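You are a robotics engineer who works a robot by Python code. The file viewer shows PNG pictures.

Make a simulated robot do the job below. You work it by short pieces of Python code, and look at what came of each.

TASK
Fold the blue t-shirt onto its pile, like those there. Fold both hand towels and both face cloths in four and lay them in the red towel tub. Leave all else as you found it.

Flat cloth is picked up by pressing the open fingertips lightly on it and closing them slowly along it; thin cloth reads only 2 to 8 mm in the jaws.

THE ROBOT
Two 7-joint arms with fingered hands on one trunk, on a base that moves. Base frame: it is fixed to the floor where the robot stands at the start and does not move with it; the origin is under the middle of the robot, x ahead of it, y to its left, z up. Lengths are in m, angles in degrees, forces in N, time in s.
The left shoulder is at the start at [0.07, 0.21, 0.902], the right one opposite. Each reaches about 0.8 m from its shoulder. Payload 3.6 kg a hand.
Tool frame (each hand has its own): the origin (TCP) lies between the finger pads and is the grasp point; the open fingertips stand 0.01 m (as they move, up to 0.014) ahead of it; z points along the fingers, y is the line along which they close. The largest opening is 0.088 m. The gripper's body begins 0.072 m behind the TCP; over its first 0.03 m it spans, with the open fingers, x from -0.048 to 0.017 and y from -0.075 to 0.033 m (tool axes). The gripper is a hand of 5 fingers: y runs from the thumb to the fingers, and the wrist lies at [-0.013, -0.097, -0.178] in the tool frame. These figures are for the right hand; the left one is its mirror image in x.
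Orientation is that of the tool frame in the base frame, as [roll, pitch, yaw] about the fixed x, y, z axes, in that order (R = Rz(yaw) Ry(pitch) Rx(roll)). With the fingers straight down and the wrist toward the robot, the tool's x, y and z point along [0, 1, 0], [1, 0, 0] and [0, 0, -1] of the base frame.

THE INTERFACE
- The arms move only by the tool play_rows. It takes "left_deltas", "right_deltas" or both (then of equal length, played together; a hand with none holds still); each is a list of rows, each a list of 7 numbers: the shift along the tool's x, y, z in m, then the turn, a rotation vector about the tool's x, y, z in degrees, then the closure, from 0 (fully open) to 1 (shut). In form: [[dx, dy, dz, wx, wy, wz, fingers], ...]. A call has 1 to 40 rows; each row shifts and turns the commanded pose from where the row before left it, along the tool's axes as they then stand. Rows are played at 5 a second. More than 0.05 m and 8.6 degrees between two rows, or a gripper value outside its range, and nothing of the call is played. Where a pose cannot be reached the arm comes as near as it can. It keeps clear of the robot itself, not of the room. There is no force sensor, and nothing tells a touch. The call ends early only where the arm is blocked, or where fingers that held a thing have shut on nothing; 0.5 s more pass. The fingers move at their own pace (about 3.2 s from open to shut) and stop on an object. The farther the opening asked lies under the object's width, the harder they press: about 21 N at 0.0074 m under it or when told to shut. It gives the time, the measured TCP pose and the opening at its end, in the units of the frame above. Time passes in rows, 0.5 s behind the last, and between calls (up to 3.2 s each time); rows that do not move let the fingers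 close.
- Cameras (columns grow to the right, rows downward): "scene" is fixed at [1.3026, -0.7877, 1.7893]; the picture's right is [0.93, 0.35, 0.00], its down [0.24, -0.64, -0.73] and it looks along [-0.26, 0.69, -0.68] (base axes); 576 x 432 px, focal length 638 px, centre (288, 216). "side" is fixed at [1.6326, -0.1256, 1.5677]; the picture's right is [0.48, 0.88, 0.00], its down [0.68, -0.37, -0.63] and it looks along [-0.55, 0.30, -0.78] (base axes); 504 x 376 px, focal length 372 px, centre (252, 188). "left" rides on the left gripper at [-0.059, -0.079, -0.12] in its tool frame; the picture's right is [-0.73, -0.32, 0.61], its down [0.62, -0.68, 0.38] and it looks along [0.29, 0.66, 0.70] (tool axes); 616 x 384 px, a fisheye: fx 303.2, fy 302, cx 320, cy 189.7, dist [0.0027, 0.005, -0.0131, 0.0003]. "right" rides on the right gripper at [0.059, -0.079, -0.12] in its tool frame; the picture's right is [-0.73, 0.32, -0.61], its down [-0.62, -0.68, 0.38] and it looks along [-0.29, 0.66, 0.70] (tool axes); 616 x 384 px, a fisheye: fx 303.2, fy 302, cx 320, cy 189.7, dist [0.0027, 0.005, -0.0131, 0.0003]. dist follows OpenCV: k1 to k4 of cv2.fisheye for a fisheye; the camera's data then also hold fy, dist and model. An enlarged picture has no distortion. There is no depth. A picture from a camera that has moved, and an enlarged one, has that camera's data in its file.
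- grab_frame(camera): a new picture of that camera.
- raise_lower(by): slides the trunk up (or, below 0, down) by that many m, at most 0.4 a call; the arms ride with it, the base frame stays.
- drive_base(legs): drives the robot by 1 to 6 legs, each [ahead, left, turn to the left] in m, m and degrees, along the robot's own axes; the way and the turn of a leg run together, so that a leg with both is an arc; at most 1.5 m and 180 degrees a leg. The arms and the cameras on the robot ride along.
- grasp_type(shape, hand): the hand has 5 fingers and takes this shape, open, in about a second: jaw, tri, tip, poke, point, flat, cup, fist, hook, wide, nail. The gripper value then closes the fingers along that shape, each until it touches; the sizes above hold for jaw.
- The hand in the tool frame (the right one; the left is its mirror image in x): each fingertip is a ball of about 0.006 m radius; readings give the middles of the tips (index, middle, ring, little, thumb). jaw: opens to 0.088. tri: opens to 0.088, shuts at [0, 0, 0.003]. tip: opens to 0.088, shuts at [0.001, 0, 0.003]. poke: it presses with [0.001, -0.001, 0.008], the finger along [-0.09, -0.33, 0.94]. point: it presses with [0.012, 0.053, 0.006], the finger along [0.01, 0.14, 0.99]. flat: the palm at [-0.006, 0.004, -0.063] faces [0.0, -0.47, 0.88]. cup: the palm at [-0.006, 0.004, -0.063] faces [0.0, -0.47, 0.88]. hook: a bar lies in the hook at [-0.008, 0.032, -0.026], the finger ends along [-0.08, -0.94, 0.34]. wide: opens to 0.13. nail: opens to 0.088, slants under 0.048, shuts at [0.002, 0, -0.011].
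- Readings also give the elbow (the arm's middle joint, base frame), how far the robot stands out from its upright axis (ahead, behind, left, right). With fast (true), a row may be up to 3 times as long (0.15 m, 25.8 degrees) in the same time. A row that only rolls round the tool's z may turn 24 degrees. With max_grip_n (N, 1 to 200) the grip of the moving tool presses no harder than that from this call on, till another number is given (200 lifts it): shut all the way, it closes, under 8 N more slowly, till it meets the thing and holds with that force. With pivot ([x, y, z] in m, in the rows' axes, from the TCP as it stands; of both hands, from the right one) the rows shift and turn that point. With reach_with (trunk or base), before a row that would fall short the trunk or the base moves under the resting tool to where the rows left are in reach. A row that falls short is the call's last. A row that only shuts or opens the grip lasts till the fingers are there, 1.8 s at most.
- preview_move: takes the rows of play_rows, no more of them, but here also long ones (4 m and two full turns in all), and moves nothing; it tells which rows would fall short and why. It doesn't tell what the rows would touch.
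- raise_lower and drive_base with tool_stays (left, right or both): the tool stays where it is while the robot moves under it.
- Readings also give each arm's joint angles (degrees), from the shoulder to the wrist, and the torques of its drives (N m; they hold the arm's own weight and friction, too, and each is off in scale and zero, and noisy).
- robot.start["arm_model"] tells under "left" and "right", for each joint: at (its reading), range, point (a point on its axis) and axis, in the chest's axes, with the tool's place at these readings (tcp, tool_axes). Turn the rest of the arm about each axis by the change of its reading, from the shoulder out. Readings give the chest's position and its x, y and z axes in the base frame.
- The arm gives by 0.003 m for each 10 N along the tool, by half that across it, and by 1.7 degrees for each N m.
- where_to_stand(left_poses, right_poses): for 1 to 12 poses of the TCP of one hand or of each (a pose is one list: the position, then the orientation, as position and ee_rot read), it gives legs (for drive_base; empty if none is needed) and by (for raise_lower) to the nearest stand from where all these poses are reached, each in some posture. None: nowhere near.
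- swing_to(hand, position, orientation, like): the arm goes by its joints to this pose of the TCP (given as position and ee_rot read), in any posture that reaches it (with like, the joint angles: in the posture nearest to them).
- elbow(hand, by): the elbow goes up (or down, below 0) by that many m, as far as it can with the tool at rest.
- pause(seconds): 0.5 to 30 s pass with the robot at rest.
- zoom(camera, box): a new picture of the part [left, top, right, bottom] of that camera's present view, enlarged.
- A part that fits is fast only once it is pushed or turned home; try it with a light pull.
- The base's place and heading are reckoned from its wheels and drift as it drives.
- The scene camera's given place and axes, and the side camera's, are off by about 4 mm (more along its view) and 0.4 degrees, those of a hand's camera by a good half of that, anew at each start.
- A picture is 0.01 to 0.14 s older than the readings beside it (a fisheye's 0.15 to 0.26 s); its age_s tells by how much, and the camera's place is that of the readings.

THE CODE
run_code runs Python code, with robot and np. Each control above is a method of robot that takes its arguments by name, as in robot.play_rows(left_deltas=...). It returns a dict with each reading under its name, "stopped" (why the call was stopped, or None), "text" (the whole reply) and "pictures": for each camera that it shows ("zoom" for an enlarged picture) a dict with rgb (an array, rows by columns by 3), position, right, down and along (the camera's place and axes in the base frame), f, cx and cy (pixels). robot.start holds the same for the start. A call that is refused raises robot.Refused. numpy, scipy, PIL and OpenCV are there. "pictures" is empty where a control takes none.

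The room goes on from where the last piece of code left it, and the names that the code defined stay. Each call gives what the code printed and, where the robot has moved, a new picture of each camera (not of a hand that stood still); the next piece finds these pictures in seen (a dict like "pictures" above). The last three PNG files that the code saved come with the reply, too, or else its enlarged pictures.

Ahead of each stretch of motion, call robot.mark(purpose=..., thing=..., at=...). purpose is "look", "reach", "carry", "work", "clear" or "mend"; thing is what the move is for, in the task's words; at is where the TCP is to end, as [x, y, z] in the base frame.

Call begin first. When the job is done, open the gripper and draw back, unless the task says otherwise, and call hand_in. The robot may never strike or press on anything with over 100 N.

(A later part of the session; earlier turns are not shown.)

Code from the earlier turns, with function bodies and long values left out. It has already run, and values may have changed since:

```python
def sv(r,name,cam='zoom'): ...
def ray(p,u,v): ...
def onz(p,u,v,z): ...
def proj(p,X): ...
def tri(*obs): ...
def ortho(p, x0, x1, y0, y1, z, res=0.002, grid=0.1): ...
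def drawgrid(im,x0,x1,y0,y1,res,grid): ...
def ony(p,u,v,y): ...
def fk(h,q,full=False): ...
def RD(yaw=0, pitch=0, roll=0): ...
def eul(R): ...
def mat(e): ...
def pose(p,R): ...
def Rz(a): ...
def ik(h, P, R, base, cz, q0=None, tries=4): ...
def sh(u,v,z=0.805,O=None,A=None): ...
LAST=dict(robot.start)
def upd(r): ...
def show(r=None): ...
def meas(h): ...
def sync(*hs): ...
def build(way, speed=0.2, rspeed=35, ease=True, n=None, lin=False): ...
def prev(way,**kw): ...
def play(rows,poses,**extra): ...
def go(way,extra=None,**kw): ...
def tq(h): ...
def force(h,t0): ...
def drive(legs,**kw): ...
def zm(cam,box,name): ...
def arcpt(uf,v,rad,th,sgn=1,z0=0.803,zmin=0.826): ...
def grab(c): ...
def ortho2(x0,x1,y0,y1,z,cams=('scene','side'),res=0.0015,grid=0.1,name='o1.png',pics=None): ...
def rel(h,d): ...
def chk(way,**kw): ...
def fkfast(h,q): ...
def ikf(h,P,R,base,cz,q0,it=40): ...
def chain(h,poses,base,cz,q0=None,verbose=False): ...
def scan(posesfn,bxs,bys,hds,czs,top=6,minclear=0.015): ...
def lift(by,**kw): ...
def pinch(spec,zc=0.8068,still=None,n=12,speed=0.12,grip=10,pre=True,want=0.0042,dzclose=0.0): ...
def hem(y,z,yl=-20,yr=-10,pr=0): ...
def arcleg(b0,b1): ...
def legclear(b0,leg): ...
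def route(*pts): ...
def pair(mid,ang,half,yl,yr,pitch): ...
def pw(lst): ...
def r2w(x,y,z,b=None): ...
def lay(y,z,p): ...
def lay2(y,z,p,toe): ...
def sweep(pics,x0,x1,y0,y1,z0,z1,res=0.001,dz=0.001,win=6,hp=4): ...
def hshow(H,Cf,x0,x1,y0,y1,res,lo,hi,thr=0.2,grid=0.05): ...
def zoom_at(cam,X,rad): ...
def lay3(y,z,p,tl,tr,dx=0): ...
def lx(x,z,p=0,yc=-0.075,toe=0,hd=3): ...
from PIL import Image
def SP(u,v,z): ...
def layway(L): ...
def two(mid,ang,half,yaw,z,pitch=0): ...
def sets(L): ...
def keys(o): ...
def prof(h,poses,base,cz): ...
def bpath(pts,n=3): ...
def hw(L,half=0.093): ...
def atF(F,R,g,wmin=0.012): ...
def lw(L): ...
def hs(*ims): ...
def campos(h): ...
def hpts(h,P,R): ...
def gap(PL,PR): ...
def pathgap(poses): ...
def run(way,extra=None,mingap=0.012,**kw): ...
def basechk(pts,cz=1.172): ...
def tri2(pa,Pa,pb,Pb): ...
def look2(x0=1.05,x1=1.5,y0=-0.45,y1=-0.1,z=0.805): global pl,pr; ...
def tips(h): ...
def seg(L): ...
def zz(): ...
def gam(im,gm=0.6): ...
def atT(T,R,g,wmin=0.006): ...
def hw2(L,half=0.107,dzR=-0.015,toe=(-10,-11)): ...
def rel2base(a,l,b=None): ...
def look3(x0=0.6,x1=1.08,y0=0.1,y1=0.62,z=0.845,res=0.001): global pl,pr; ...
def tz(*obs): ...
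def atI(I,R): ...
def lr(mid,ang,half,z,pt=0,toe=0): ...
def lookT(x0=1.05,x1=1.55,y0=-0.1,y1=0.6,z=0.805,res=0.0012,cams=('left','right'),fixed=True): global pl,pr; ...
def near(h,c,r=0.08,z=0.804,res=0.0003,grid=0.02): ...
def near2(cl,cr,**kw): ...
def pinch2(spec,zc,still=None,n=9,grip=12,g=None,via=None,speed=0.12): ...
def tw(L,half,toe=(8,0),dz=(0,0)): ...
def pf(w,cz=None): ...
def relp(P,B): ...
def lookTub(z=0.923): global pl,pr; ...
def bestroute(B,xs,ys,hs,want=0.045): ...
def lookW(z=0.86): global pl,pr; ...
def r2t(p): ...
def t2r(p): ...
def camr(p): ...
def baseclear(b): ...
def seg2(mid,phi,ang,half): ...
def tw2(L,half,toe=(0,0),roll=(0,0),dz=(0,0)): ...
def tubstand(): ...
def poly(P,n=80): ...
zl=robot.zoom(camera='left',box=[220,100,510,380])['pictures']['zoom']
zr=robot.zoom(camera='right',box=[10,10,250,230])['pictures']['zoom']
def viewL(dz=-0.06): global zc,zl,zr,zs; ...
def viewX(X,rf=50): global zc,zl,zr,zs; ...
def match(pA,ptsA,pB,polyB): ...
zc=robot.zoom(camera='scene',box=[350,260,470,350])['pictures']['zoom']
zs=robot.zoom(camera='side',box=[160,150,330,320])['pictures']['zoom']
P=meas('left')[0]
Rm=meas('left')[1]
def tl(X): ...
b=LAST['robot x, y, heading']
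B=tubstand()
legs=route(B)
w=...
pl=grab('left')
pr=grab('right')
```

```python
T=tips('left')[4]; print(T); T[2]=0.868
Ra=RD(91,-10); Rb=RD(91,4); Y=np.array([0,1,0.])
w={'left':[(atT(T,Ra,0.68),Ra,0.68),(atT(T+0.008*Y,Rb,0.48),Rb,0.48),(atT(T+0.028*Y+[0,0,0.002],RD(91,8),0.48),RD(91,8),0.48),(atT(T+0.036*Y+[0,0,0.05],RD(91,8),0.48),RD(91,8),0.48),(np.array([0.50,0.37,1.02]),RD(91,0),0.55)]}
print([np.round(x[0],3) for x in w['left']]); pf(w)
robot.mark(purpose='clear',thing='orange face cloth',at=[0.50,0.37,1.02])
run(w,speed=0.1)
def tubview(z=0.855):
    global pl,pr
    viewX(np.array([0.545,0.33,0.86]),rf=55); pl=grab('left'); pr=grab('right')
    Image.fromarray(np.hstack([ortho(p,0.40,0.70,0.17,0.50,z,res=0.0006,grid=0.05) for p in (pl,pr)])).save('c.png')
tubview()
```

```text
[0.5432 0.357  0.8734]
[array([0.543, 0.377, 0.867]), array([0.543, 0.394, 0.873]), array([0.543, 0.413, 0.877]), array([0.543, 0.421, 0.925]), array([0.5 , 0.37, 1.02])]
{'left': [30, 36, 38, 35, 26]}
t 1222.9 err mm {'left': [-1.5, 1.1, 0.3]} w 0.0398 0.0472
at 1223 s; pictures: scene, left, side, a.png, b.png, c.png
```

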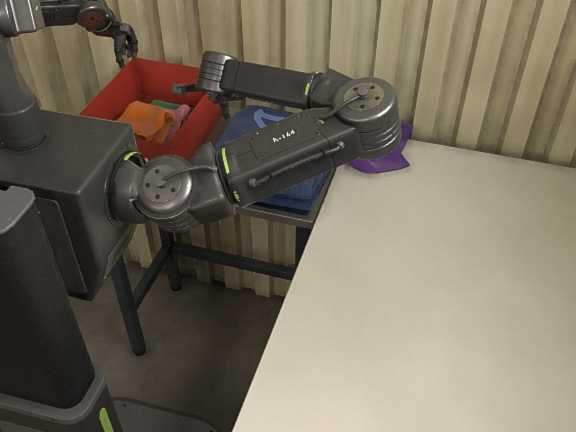

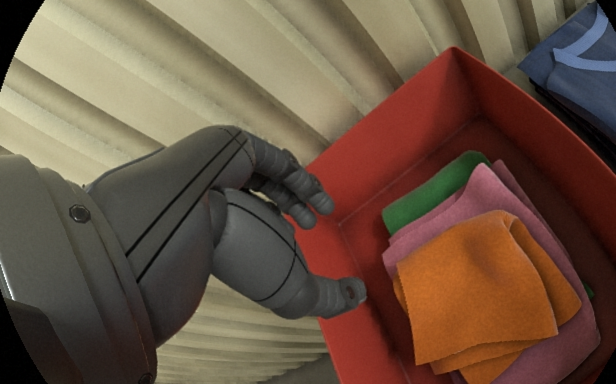

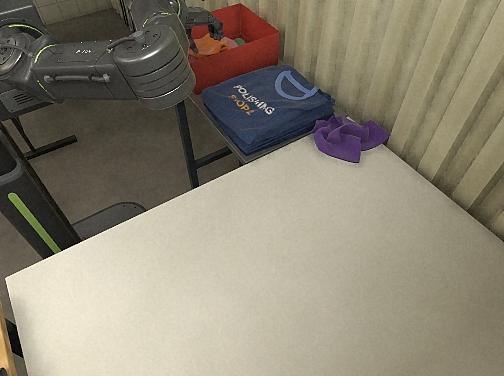

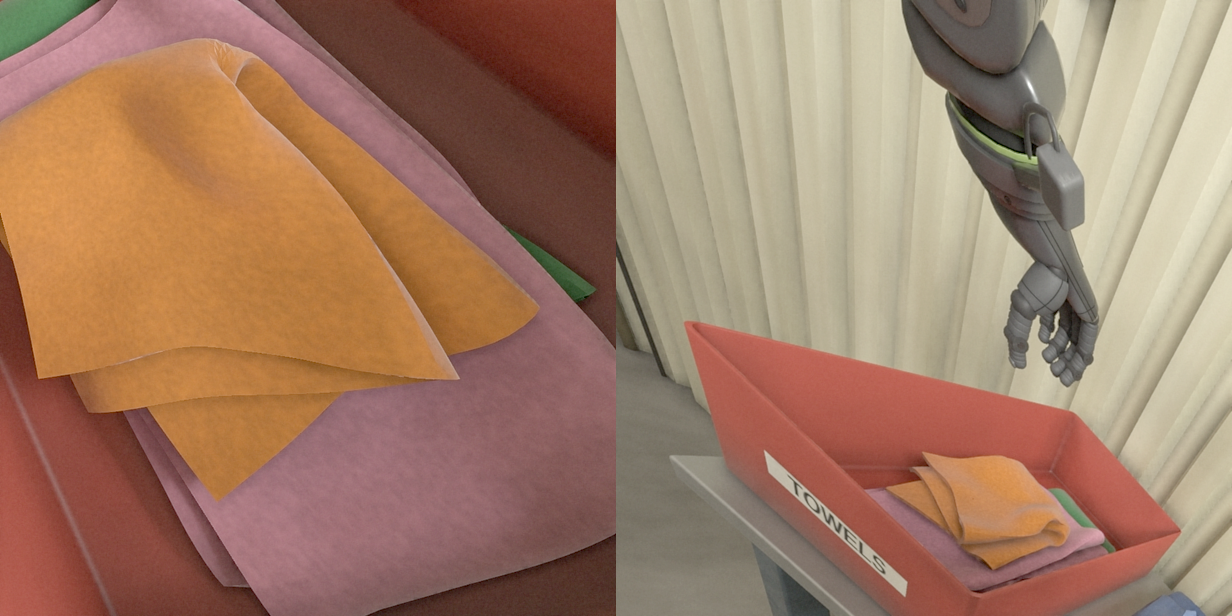

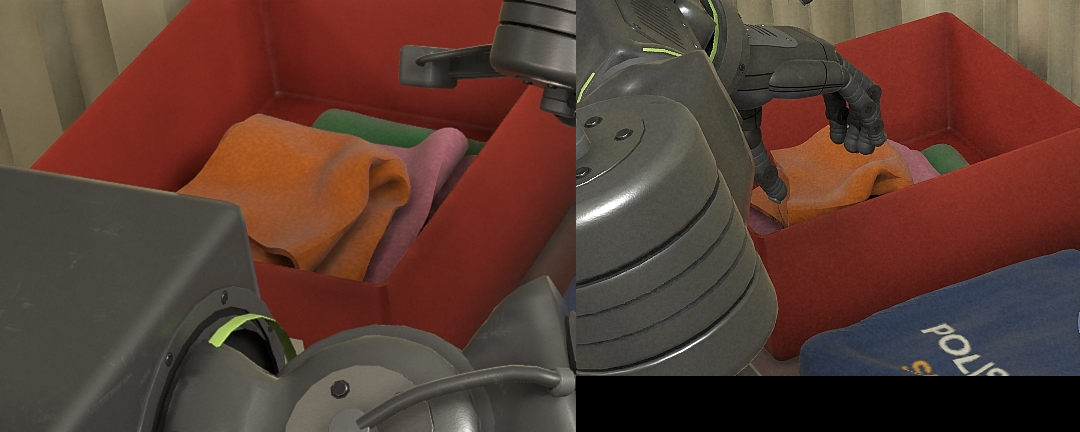

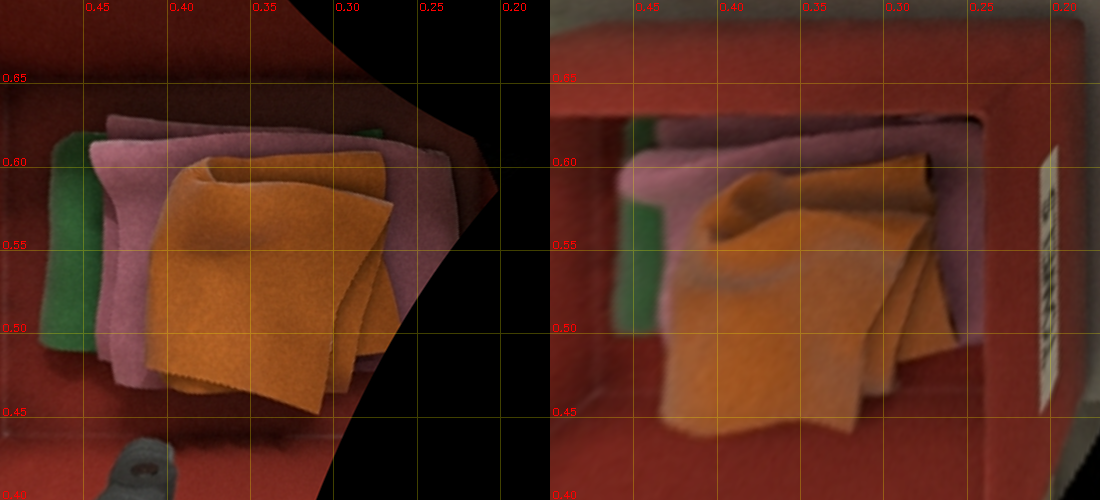

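```python
zl=robot.zoom(camera='left',box=[400,195,600,384])['pictures']['zoom']; zr=robot.zoom(camera='right',box=[66,55,166,155])['pictures']['zoom']
Image.fromarray(gam(zl['rgb'])).save('a.png'); Image.fromarray(gam(zr['rgb'])).save('b.png'); print(zl['rgb'].shape,zr['rgb'].shape)
b=LAST['robot x, y, heading']
for yw in (0,10,20): print(yw,[prof('left',[(np.array([0.55,0.32,0.95]),RD(50,0)),(np.array([0.575,0.29,0.86]),RD(yw,pt))],b,1.17) for pt in (0,-10)])
```

```text
(616, 616, 3) (616, 616, 3)
0 [[38, 22], [38, 22]]
10 [[38, 28], [38, 26]]
20 [[38, 35], [38, 30]]
at 1223 s; pictures: a.png, b.png
```

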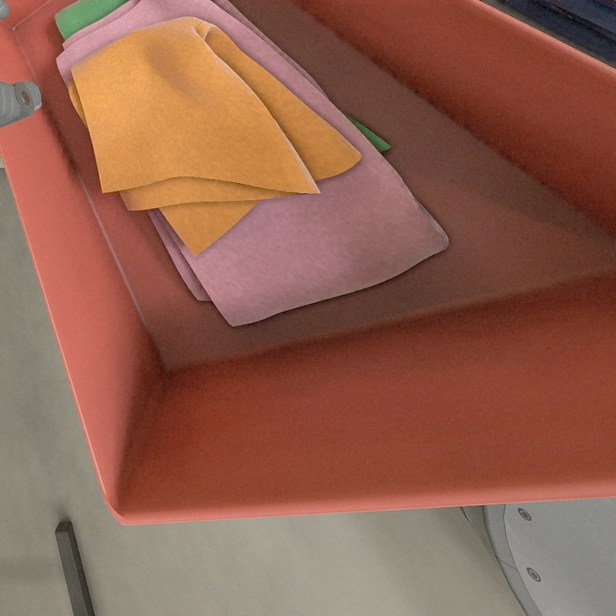

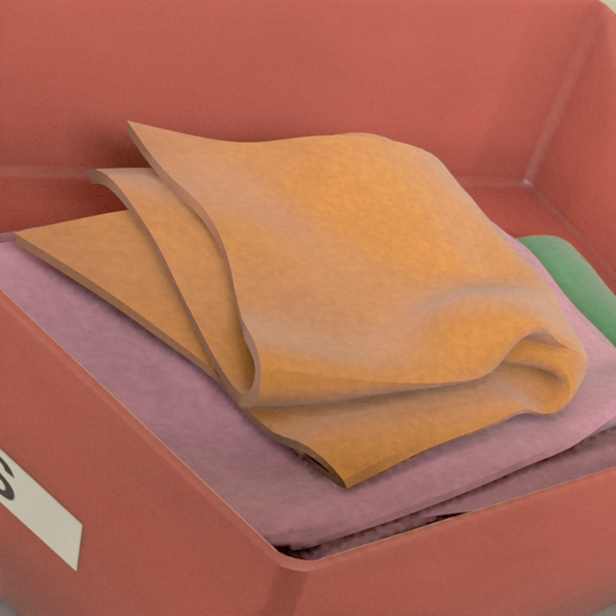

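```python
zl=robot.zoom(camera='left',box=[425,205,595,375])['pictures']['zoom']; Image.fromarray(gam(zl['rgb'])).save('a.png')
zl0=robot.zoom(camera='left',box=[400,195,600,384])['pictures']['zoom']
for n,a,c in [('c1',(102,193),(128,122)),('c2',(129,210),(90,173)),('c3',(195,258),(15,235)),('tubeTop',(319,193),(255,385)),('botFold',(361,159),(346,484)),('closed',(205,22),(560,350))]:
    print(n,tz((zl0,*a),(zr,*c)))
print(onz(zl0,330,170,0.85),onz(zl0,300,150,0.86))
```

```text
c1 (array([0.4559, 0.3082, 0.8682]), [0.0002, 0.0002])
c2 (array([0.4649, 0.2924, 0.8538]), [0.0, 0.0])
c3 (array([0.491 , 0.2564, 0.8532]), [0.0003, 0.0003])
tubeTop (array([0.5756, 0.2658, 0.8729]), [0.0008, 0.0008])
botFold (array([0.6076, 0.2725, 0.8568]), [0.0011, 0.0011])
closed (array([0.5941, 0.3686, 0.89  ]), [0.0038, 0.0038])
[0.5913 0.2716 0.85  ] [0.5858 0.2857 0.86  ]
at 1223 s; pictures: a.png
```

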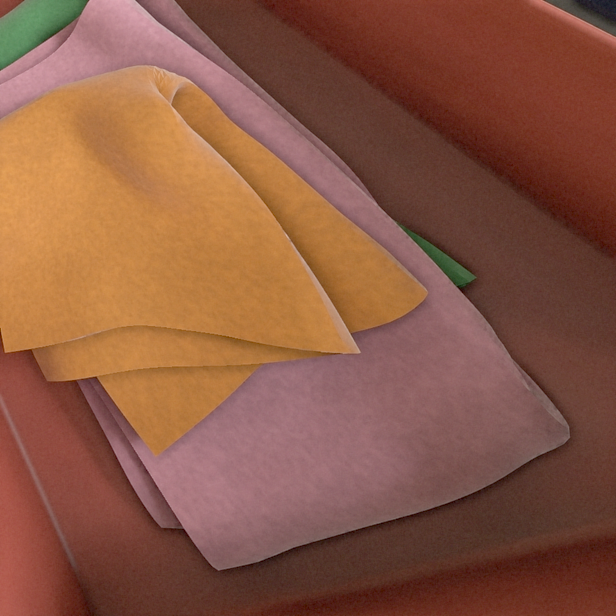

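```python
R=RD(-8,0); c=np.array([0.568,0.282,0.870])
w={'left':[(np.array([0.545,0.31,0.97]),RD(35,0),0.58),(c+[0,0,0.035],R,0.58),(c,R,0.58)]}
pf(w); ok,rows,poses=chk(w); print(pathgap(poses))
robot.mark(purpose='mend',thing='orange face cloth: square its upper half',at=c.tolist())
run(w,speed=0.12,rspeed=40)
def tv2(X=(0.56,0.30,0.865)):
    global zl,zr
    zl=robot.zoom(camera='left',box=[190,90,490,384])['pictures']['zoom']; zr=robot.zoom(camera='right',box=[60,55,170,165])['pictures']['zoom']
    Image.fromarray(np.hstack([gam(zl['rgb']),gam(zr['rgb'])])).save('a.png')
tv2(); print(tips('left'))
```

```text
{'left': [33, 16, 17]}
[0.258, 0.256, 0.255, 0.257, 0.26, 0.264, 0.269, 0.275, 0.281, 0.284, 0.278, 0.272, 0.267, 0.264, 0.263, 0.266, 0.275, 0.283]
t 1226.5 err mm {'left': [-1.0, 0.9, 0.1]} w 0.0374 0.0472
[[0.5907 0.2744 0.8675]
 [0.5917 0.288  0.8658]
 [0.5949 0.3018 0.8701]
 [0.5984 0.3145 0.8801]
 [0.5403 0.287  0.8684]]
at 1227 s; pictures: scene, left, side, a.png
```

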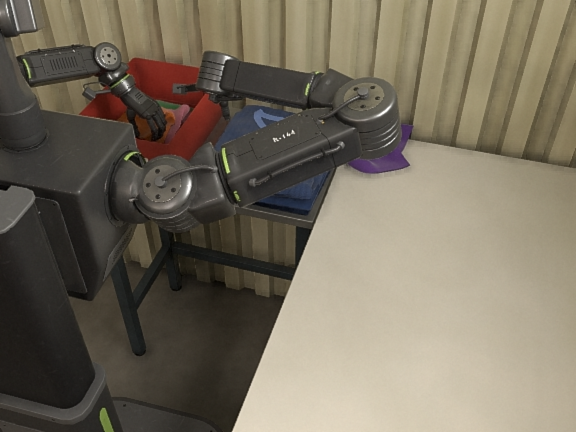

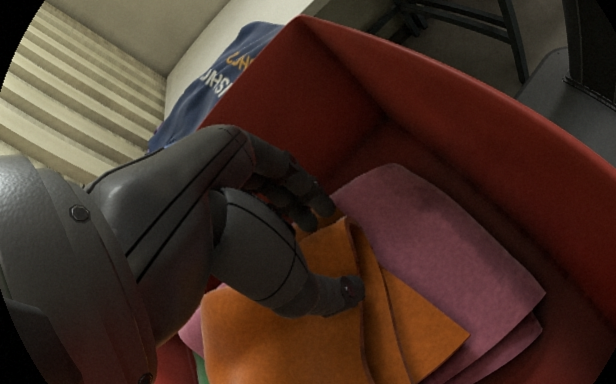

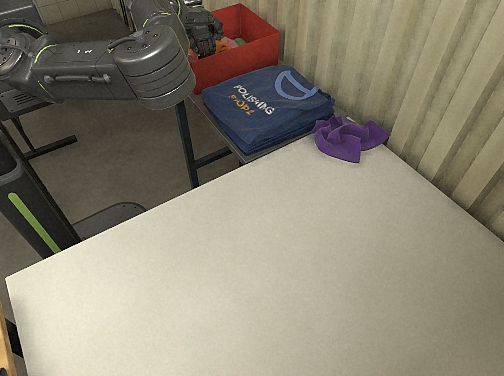

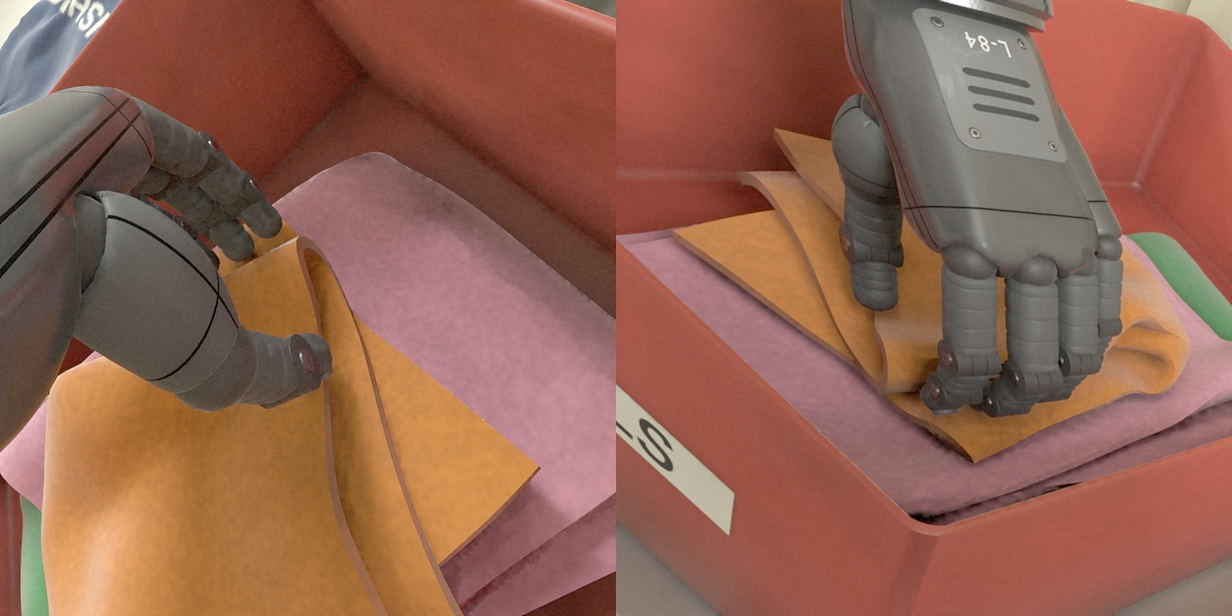

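```python
c2=np.array([0.566,0.289,0.8695])
robot.mark(purpose='mend',thing='orange face cloth: square its upper half',at=c2.tolist())
go({'left':[(c2,None,1.0)]},n=8,ease=False,extra={'max_grip_n':8}); tv2(); print(tips('left'))
```

```text
t 1229.5 err mm {'left': [-1.3, 0.7, 0.0]} w 0.0066 0.0472
[[0.5727 0.2837 0.8663]
 [0.5738 0.2974 0.8664]
 [0.5713 0.3117 0.8692]
 [0.5761 0.3247 0.8796]
 [0.5572 0.2895 0.8685]]
at 1229 s; pictures: scene, left, side, a.png
```

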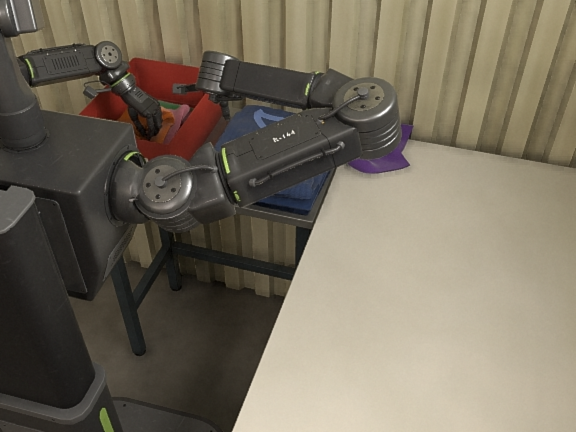

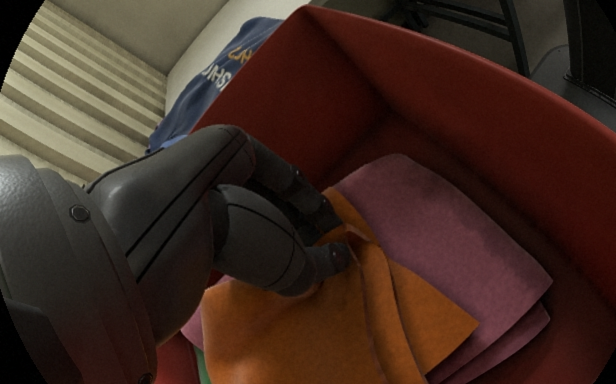

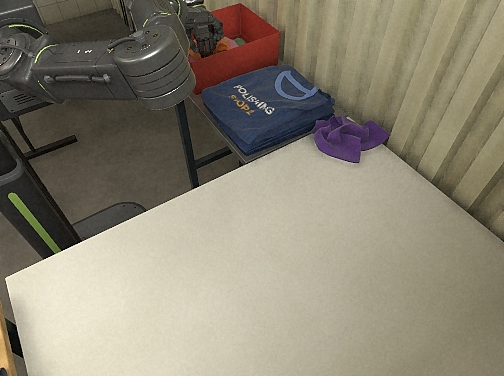

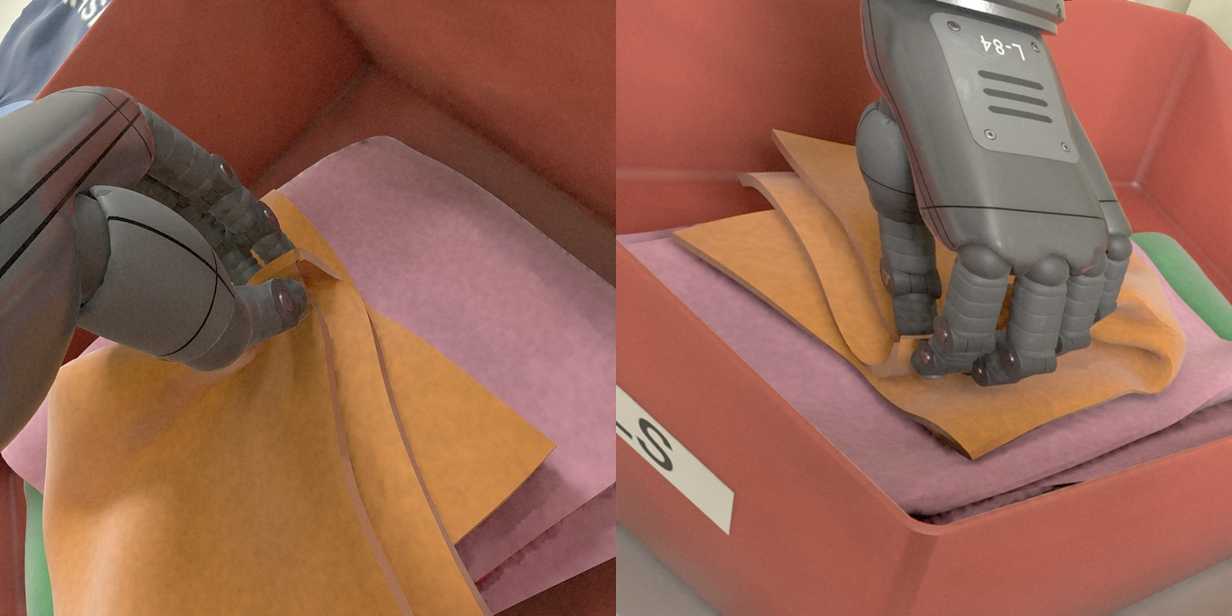

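```python
c3=np.array([0.594,0.279,0.873])
w={'left':[(np.array([0.574,0.286,0.876]),RD(-3,0),None),(c3,RD(10,0),None)]}
robot.mark(purpose='mend',thing='orange face cloth: square its upper half',at=c3.tolist())
run(w,speed=0.05,rspeed=20); tv2(); print(tips('left'))
pl=grab('left'); pr=grab('right')
Image.fromarray(np.hstack([ortho(p,0.40,0.70,0.17,0.50,0.86,res=0.0006,grid=0.05) for p in (pl,pr)])).save('c.png')
```

```text
t 1231.3 err mm {'left': [-2.1, -0.2, -0.4]} w 0.0055 0.0472
[[0.6002 0.2757 0.869 ]
 [0.5983 0.2889 0.8695]
 [0.5904 0.3036 0.8709]
 [0.5905 0.3134 0.883 ]
 [0.5851 0.2771 0.8709]]
at 1231 s; pictures: scene, left, side, a.png, c.png
```

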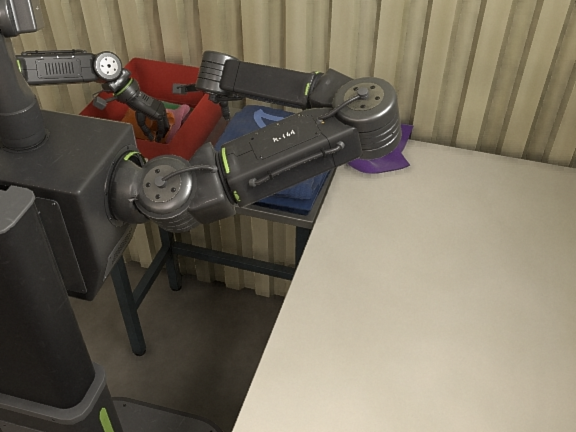

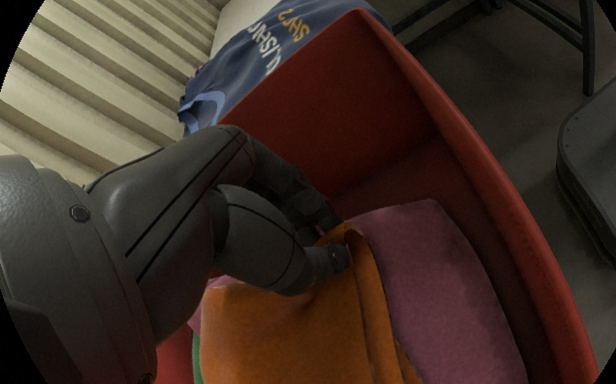

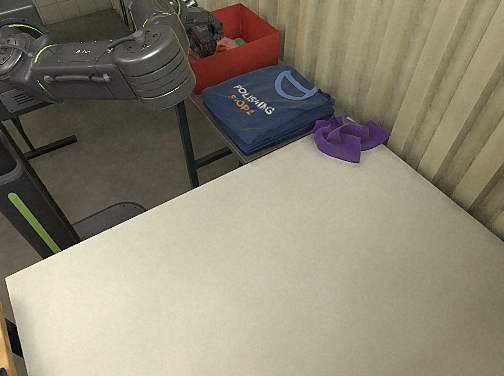

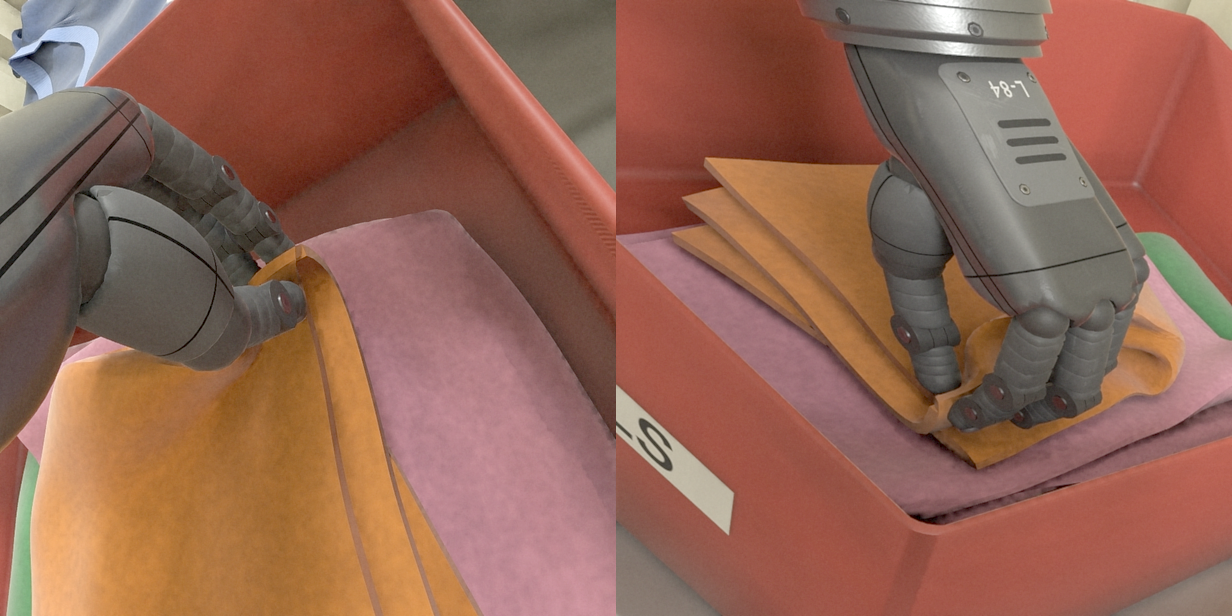

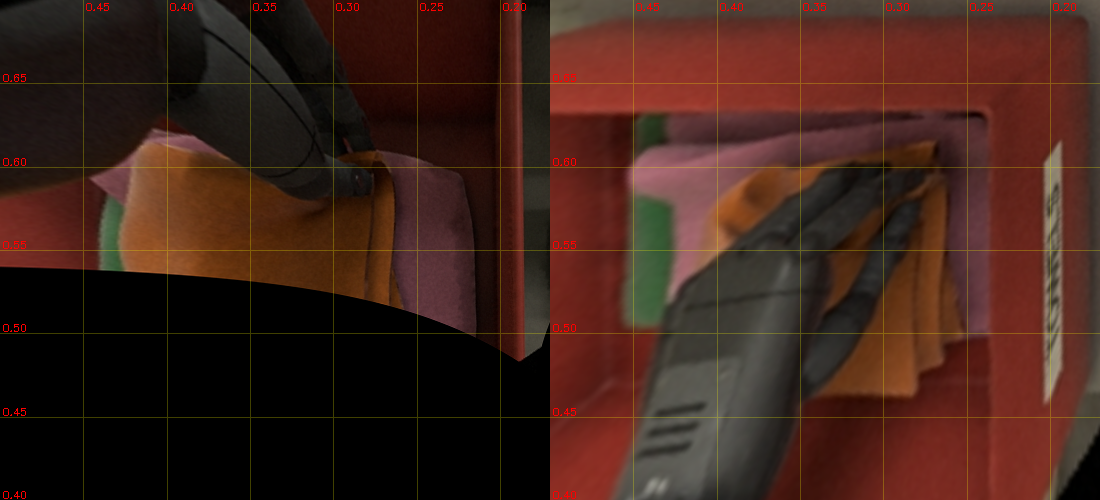

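```python
c4=np.array([0.601,0.277,0.873]); R4=RD(14,0); T=c4+R4@np.array([0,-0.008,0.002])
w={'left':[(c4,R4,None),(atT(T,R4,0.68),R4,0.68),(atT(T+[0,0,0.05],R4,0.62),R4,0.62),(np.array([0.55,0.32,1.0]),RD(55,0),0.58),(np.array([0.50,0.33,1.05]),RD(85,0),0.55)]}
print([np.round(x[0],3) for x in w['left']]); pf(w)
robot.mark(purpose='clear',thing='orange face cloth',at=[0.50,0.33,1.05])
run(w,speed=0.12,rspeed=38); tubview(0.862)
```

```text
[array([0.601, 0.277, 0.873]), array([0.613, 0.28 , 0.874]), array([0.615, 0.281, 0.924]), array([0.55, 0.32, 1.  ]), array([0.5 , 0.33, 1.05])]
{'left': [34, 34, 32, 36, 26]}
t 1235.8 err mm {'left': [-1.5, 0.1, -0.3]} w 0.0382 0.0472
at 1236 s; pictures: scene, left, side, a.png, b.png, c.png
```

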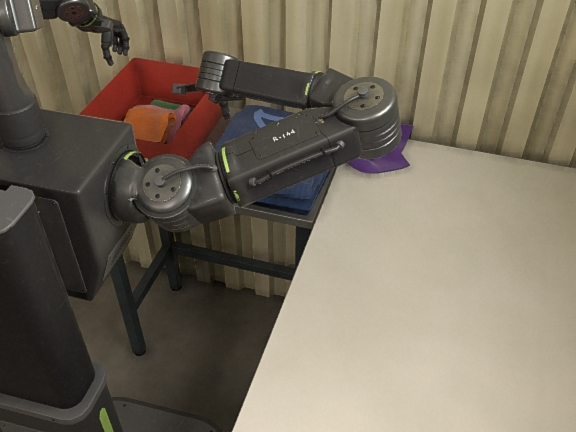

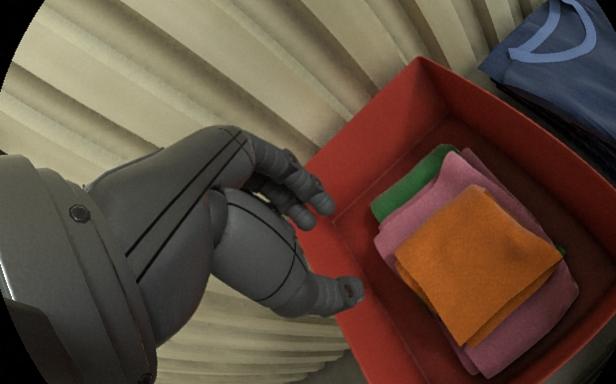

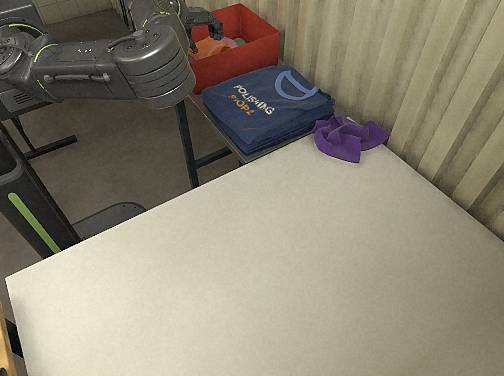

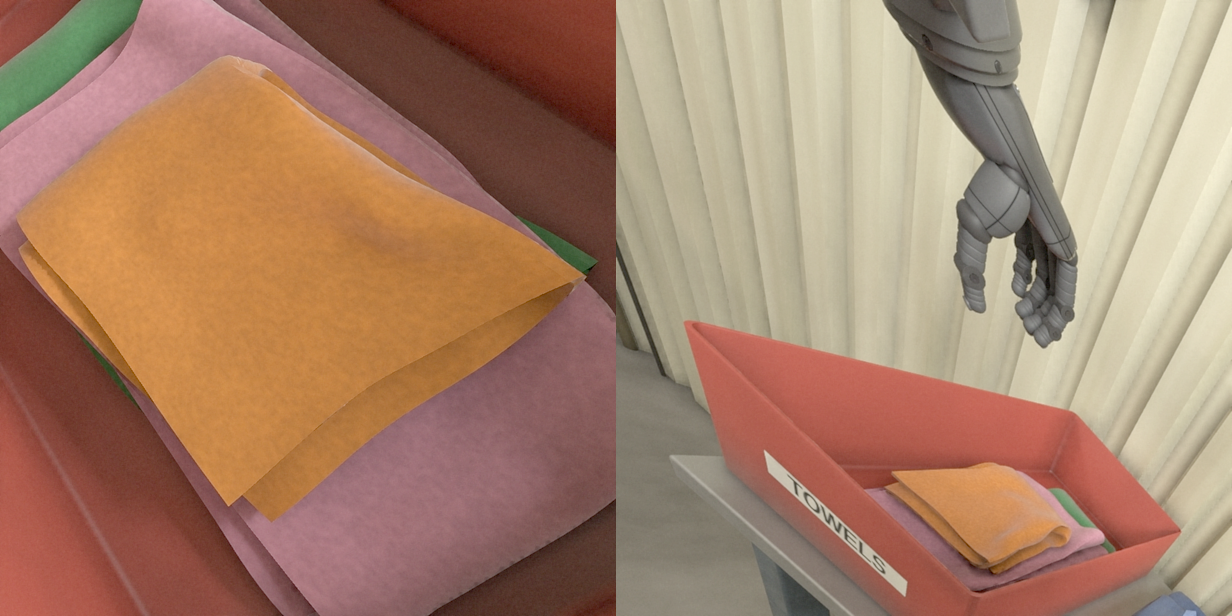

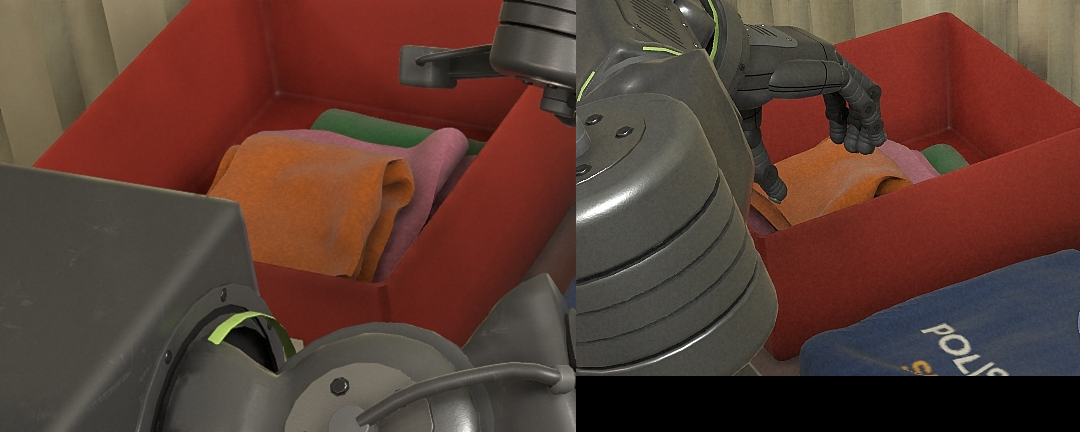

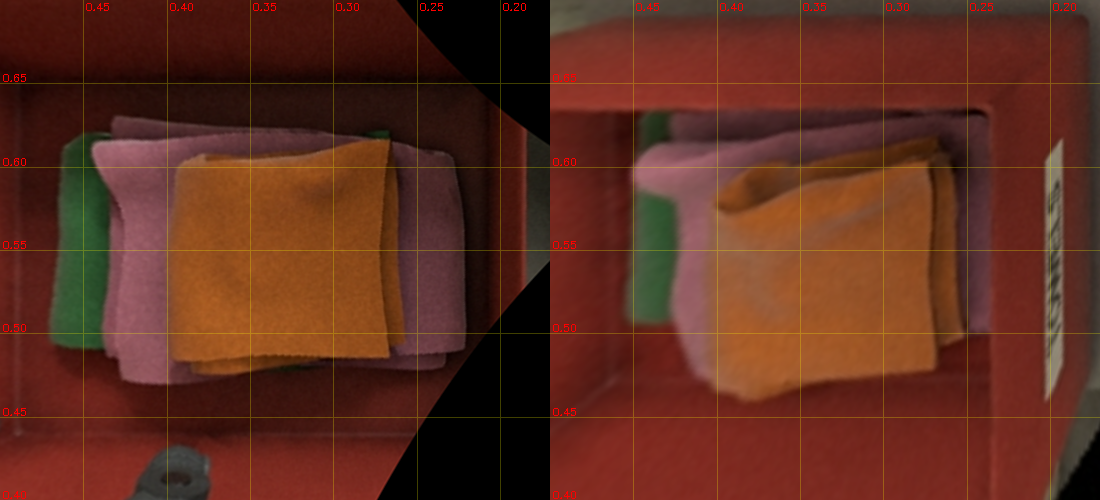

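```python
zs=robot.zoom(camera='side',box=[300,100,410,182])['pictures']['zoom']; Image.fromarray(zs['rgb']).save('a.png')
zc=robot.zoom(camera='scene',box=[325,105,425,180])['pictures']['zoom']; Image.fromarray(zc['rgb']).save('b.png')
ps=grab('side'); pr=grab('right')
Image.fromarray(np.hstack([ortho(camr(ps),0.95,1.3,0.28,0.63,0.805,res=0.0006,grid=0.05),ortho(pr,0.95,1.3,0.28,0.63,0.805,res=0.0006,grid=0.05)])).save('c.png')
print(t2r([1.14,0.48,0.8]))
```

```text
[1.2025 0.4281 0.8   ]
at 1236 s; pictures: a.png, b.png, c.png
```

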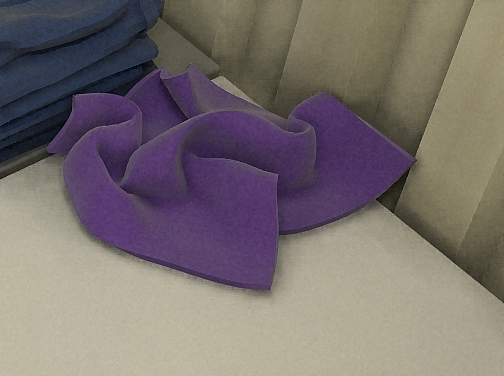

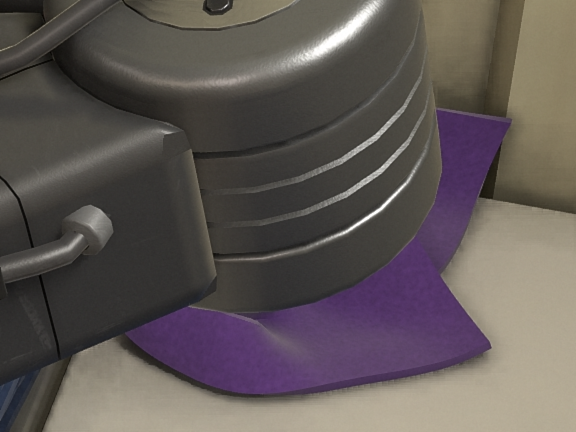

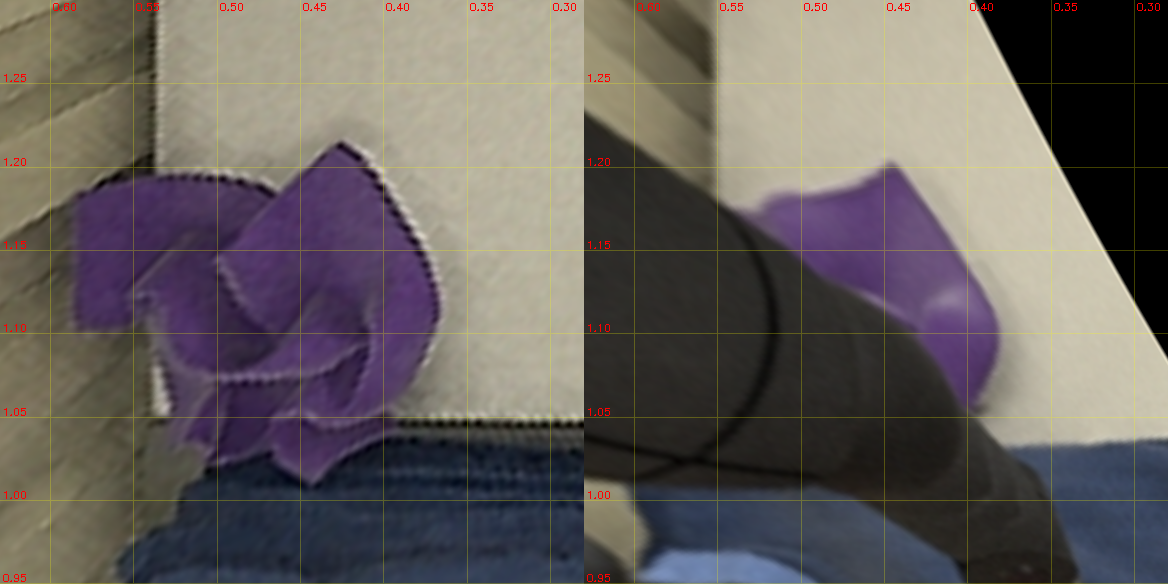

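```python
b=LAST['robot x, y, heading']; cz=LAST['chest position'][2]
for B in (b,[0.72,-0.25,80],[0.72,-0.22,75],[0.73,-0.20,70],[0.72,-0.2,85]):
  print(B,'clear',baseclear(B) if 'baseclear' in globals() else None)
  for cz_ in (1.17,1.08):
    print('  ',cz_,[(yw,prof('right',[(np.array([1.0,0.3,1.0]),RD(120,8)),(np.array([1.15,0.42,0.92]),RD(yw-10,3)),(np.array([1.18,0.445,0.807]),RD(yw,1.5))],B,cz_)[1:]) for yw in (125,140,155,170)])
```

```text
[0.7013, -0.2885, 91.6] clear 0.06437739144811525
   1.17 [(125, [-156, -226]), (140, [-223, -270]), (155, [-258, -297]), (170, [-273, -320])]
   1.08 [(125, [-149, -218]), (140, [-186, -243]), (155, [-240, -280]), (170, [-271, -317])]
[0.72, -0.25, 80] clear 0.0785092225593648
   1.17 [(125, [-170, -202]), (140, [-217, -259]), (155, [-251, -291]), (170, [-288, -330])]
   1.08 [(125, [-155, -201]), (140, [-189, -221]), (155, [-215, -256]), (170, [-265, -313])]
[0.72, -0.22, 75] clear 0.09632792361446949
   1.17 [(125, [-165, -200]), (140, [-190, -242]), (155, [-245, -296]), (170, [-291, -333])]
   1.08 [(125, [-150, -200]), (140, [-199, -242]), (155, [-228, -256]), (170, [-264, -313])]
[0.73, -0.2, 70] clear 0.10345568843596922
   1.17 [(125, [-160, -204]), (140, [-209, -256]), (155, [-225, -289]), (170, [-289, -333])]
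   1.08 [(125, [-142, -184]), (140, [-194, -239]), (155, [-231, -282]), (170, [-272, -314])]
[0.72, -0.2, 85] clear 0.07455674288763811
   1.17 [(125, [-111, -226]), (140, [-200, -258]), (155, [-247, -285]), (170, [-285, -312])]
   1.08 [(125, [-97, -207]), (140, [-172, -222]), (155, [-233, -283]), (170, [-288, -328])]
at 1236 s; pictures: none, as the robot has not moved
```

```python
for B in ([0.693,-0.225,15],[0.70,-0.19,15],[0.70,-0.17,20],[0.71,-0.17,28],[0.70,-0.15,12]):
  print(B,'clear',round(float(baseclear(B)),3))
  for cz_ in (1.17,1.08):
    print('  ',cz_,[(yw,prof('left',[(np.array([1.12,0.3,1.0]),RD(20,8)),(np.array([1.17,0.43,0.9]),RD(yw,3)),(np.array([1.185,0.445,0.807]),RD(yw,0))],B,cz_)[1:]) for yw in (-10,5,20,35)])
```

```text
[0.693, -0.225, 15] clear 0.064
   1.17 [(-10, [4, -21]), (5, [26, -12]), (20, [37, -9]), (35, [42, 10])]
   1.08 [(-10, [14, -11]), (5, [31, -3]), (20, [36, 20]), (35, [32, 27])]
[0.7, -0.19, 15] clear 0.081
   1.17 [(-10, [30, -7]), (5, [42, 12]), (20, [46, 25]), (35, [39, 31])]
   1.08 [(-10, [27, 12]), (5, [35, 28]), (20, [35, 37]), (35, [30, 39])]
[0.7, -0.17, 20] clear 0.103
   1.17 [(-10, [32, -5]), (5, [43, 13]), (20, [45, 25]), (35, [38, 31])]
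   1.08 [(-10, [29, 14]), (5, [36, 29]), (20, [36, 38]), (35, [30, 38])]
[0.71, -0.17, 28] clear 0.117
   1.17 [(-10, [22, -14]), (5, [35, -2]), (20, [43, 12]), (35, [39, 20])]
   1.08 [(-10, [27, -2]), (5, [35, 18]), (20, [37, 29]), (35, [32, 34])]
[0.7, -0.15, 12] clear 0.106
   1.17 [(-10, [41, 24]), (5, [45, 35]), (20, [44, 43]), (35, [35, 46])]
   1.08 [(-10, [32, 36]), (5, [35, 43]), (20, [33, 42]), (35, [26, 36])]
at 1236 s; pictures: none, as the robot has not moved
```

```python
BF=[0.70,-0.15,12.0]; legs=route(BF)
robot.mark(purpose='reach',thing='purple face cloth',at=[1.19,0.41,0.93])
drive(legs)
w={'left':[(np.array([1.23,0.30,1.0]),RD(5,0),0.48),(np.array([1.205,0.415,0.92]),RD(-2,0),0.44)],
   'right':[(np.array([1.20,-0.14,1.08]),RD(24,12,6),None),(np.array([1.22,-0.06,1.08]),RD(26,10,14),None)]}
pf(w); run(w,speed=0.17)
lookT(1.02,1.30,0.30,0.58,z=0.805,res=0.0005,fixed=False); viewX(np.array([1.17,0.445,0.81]),rf=45); show()
```

```text
leg [  0.117   0.094 -79.6  ] clear 0.071
drive -> [0.693, -0.1553, 11.1] t 1239.5 stopped None w 0.0382 0.0472
{'left': [31, 39], 'right': [17, 32]}
t 1243.2 err mm {'left': [0.4, -0.7, -0.2], 'right': [0.1, 0.5, -0.3]} w 0.048 0.0472
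left [1.2054, 0.4143, 0.9198] [180.0, -0.1, 88.0] w 0.048 q [94.2, 61.6, -113.1, 65.3, 111.6, -37.2, -18.5] elb [0.834, 0.353, 1.179]
right [1.2201, -0.0595, 1.0797] [169.8, -14.0, 118.5] w 0.0472 q [111.5, 36.4, -105.2, 113.8, -117.8, 50.8, -98.3] elb [1.078, -0.452, 1.267]
base [0.6929, -0.1553, 11.2] chest [0.6959, -0.1511, 1.1778] t 1243.2 stopped None
at 1243 s; pictures: scene, right, left, side, o2.png, a.png, b.png
```

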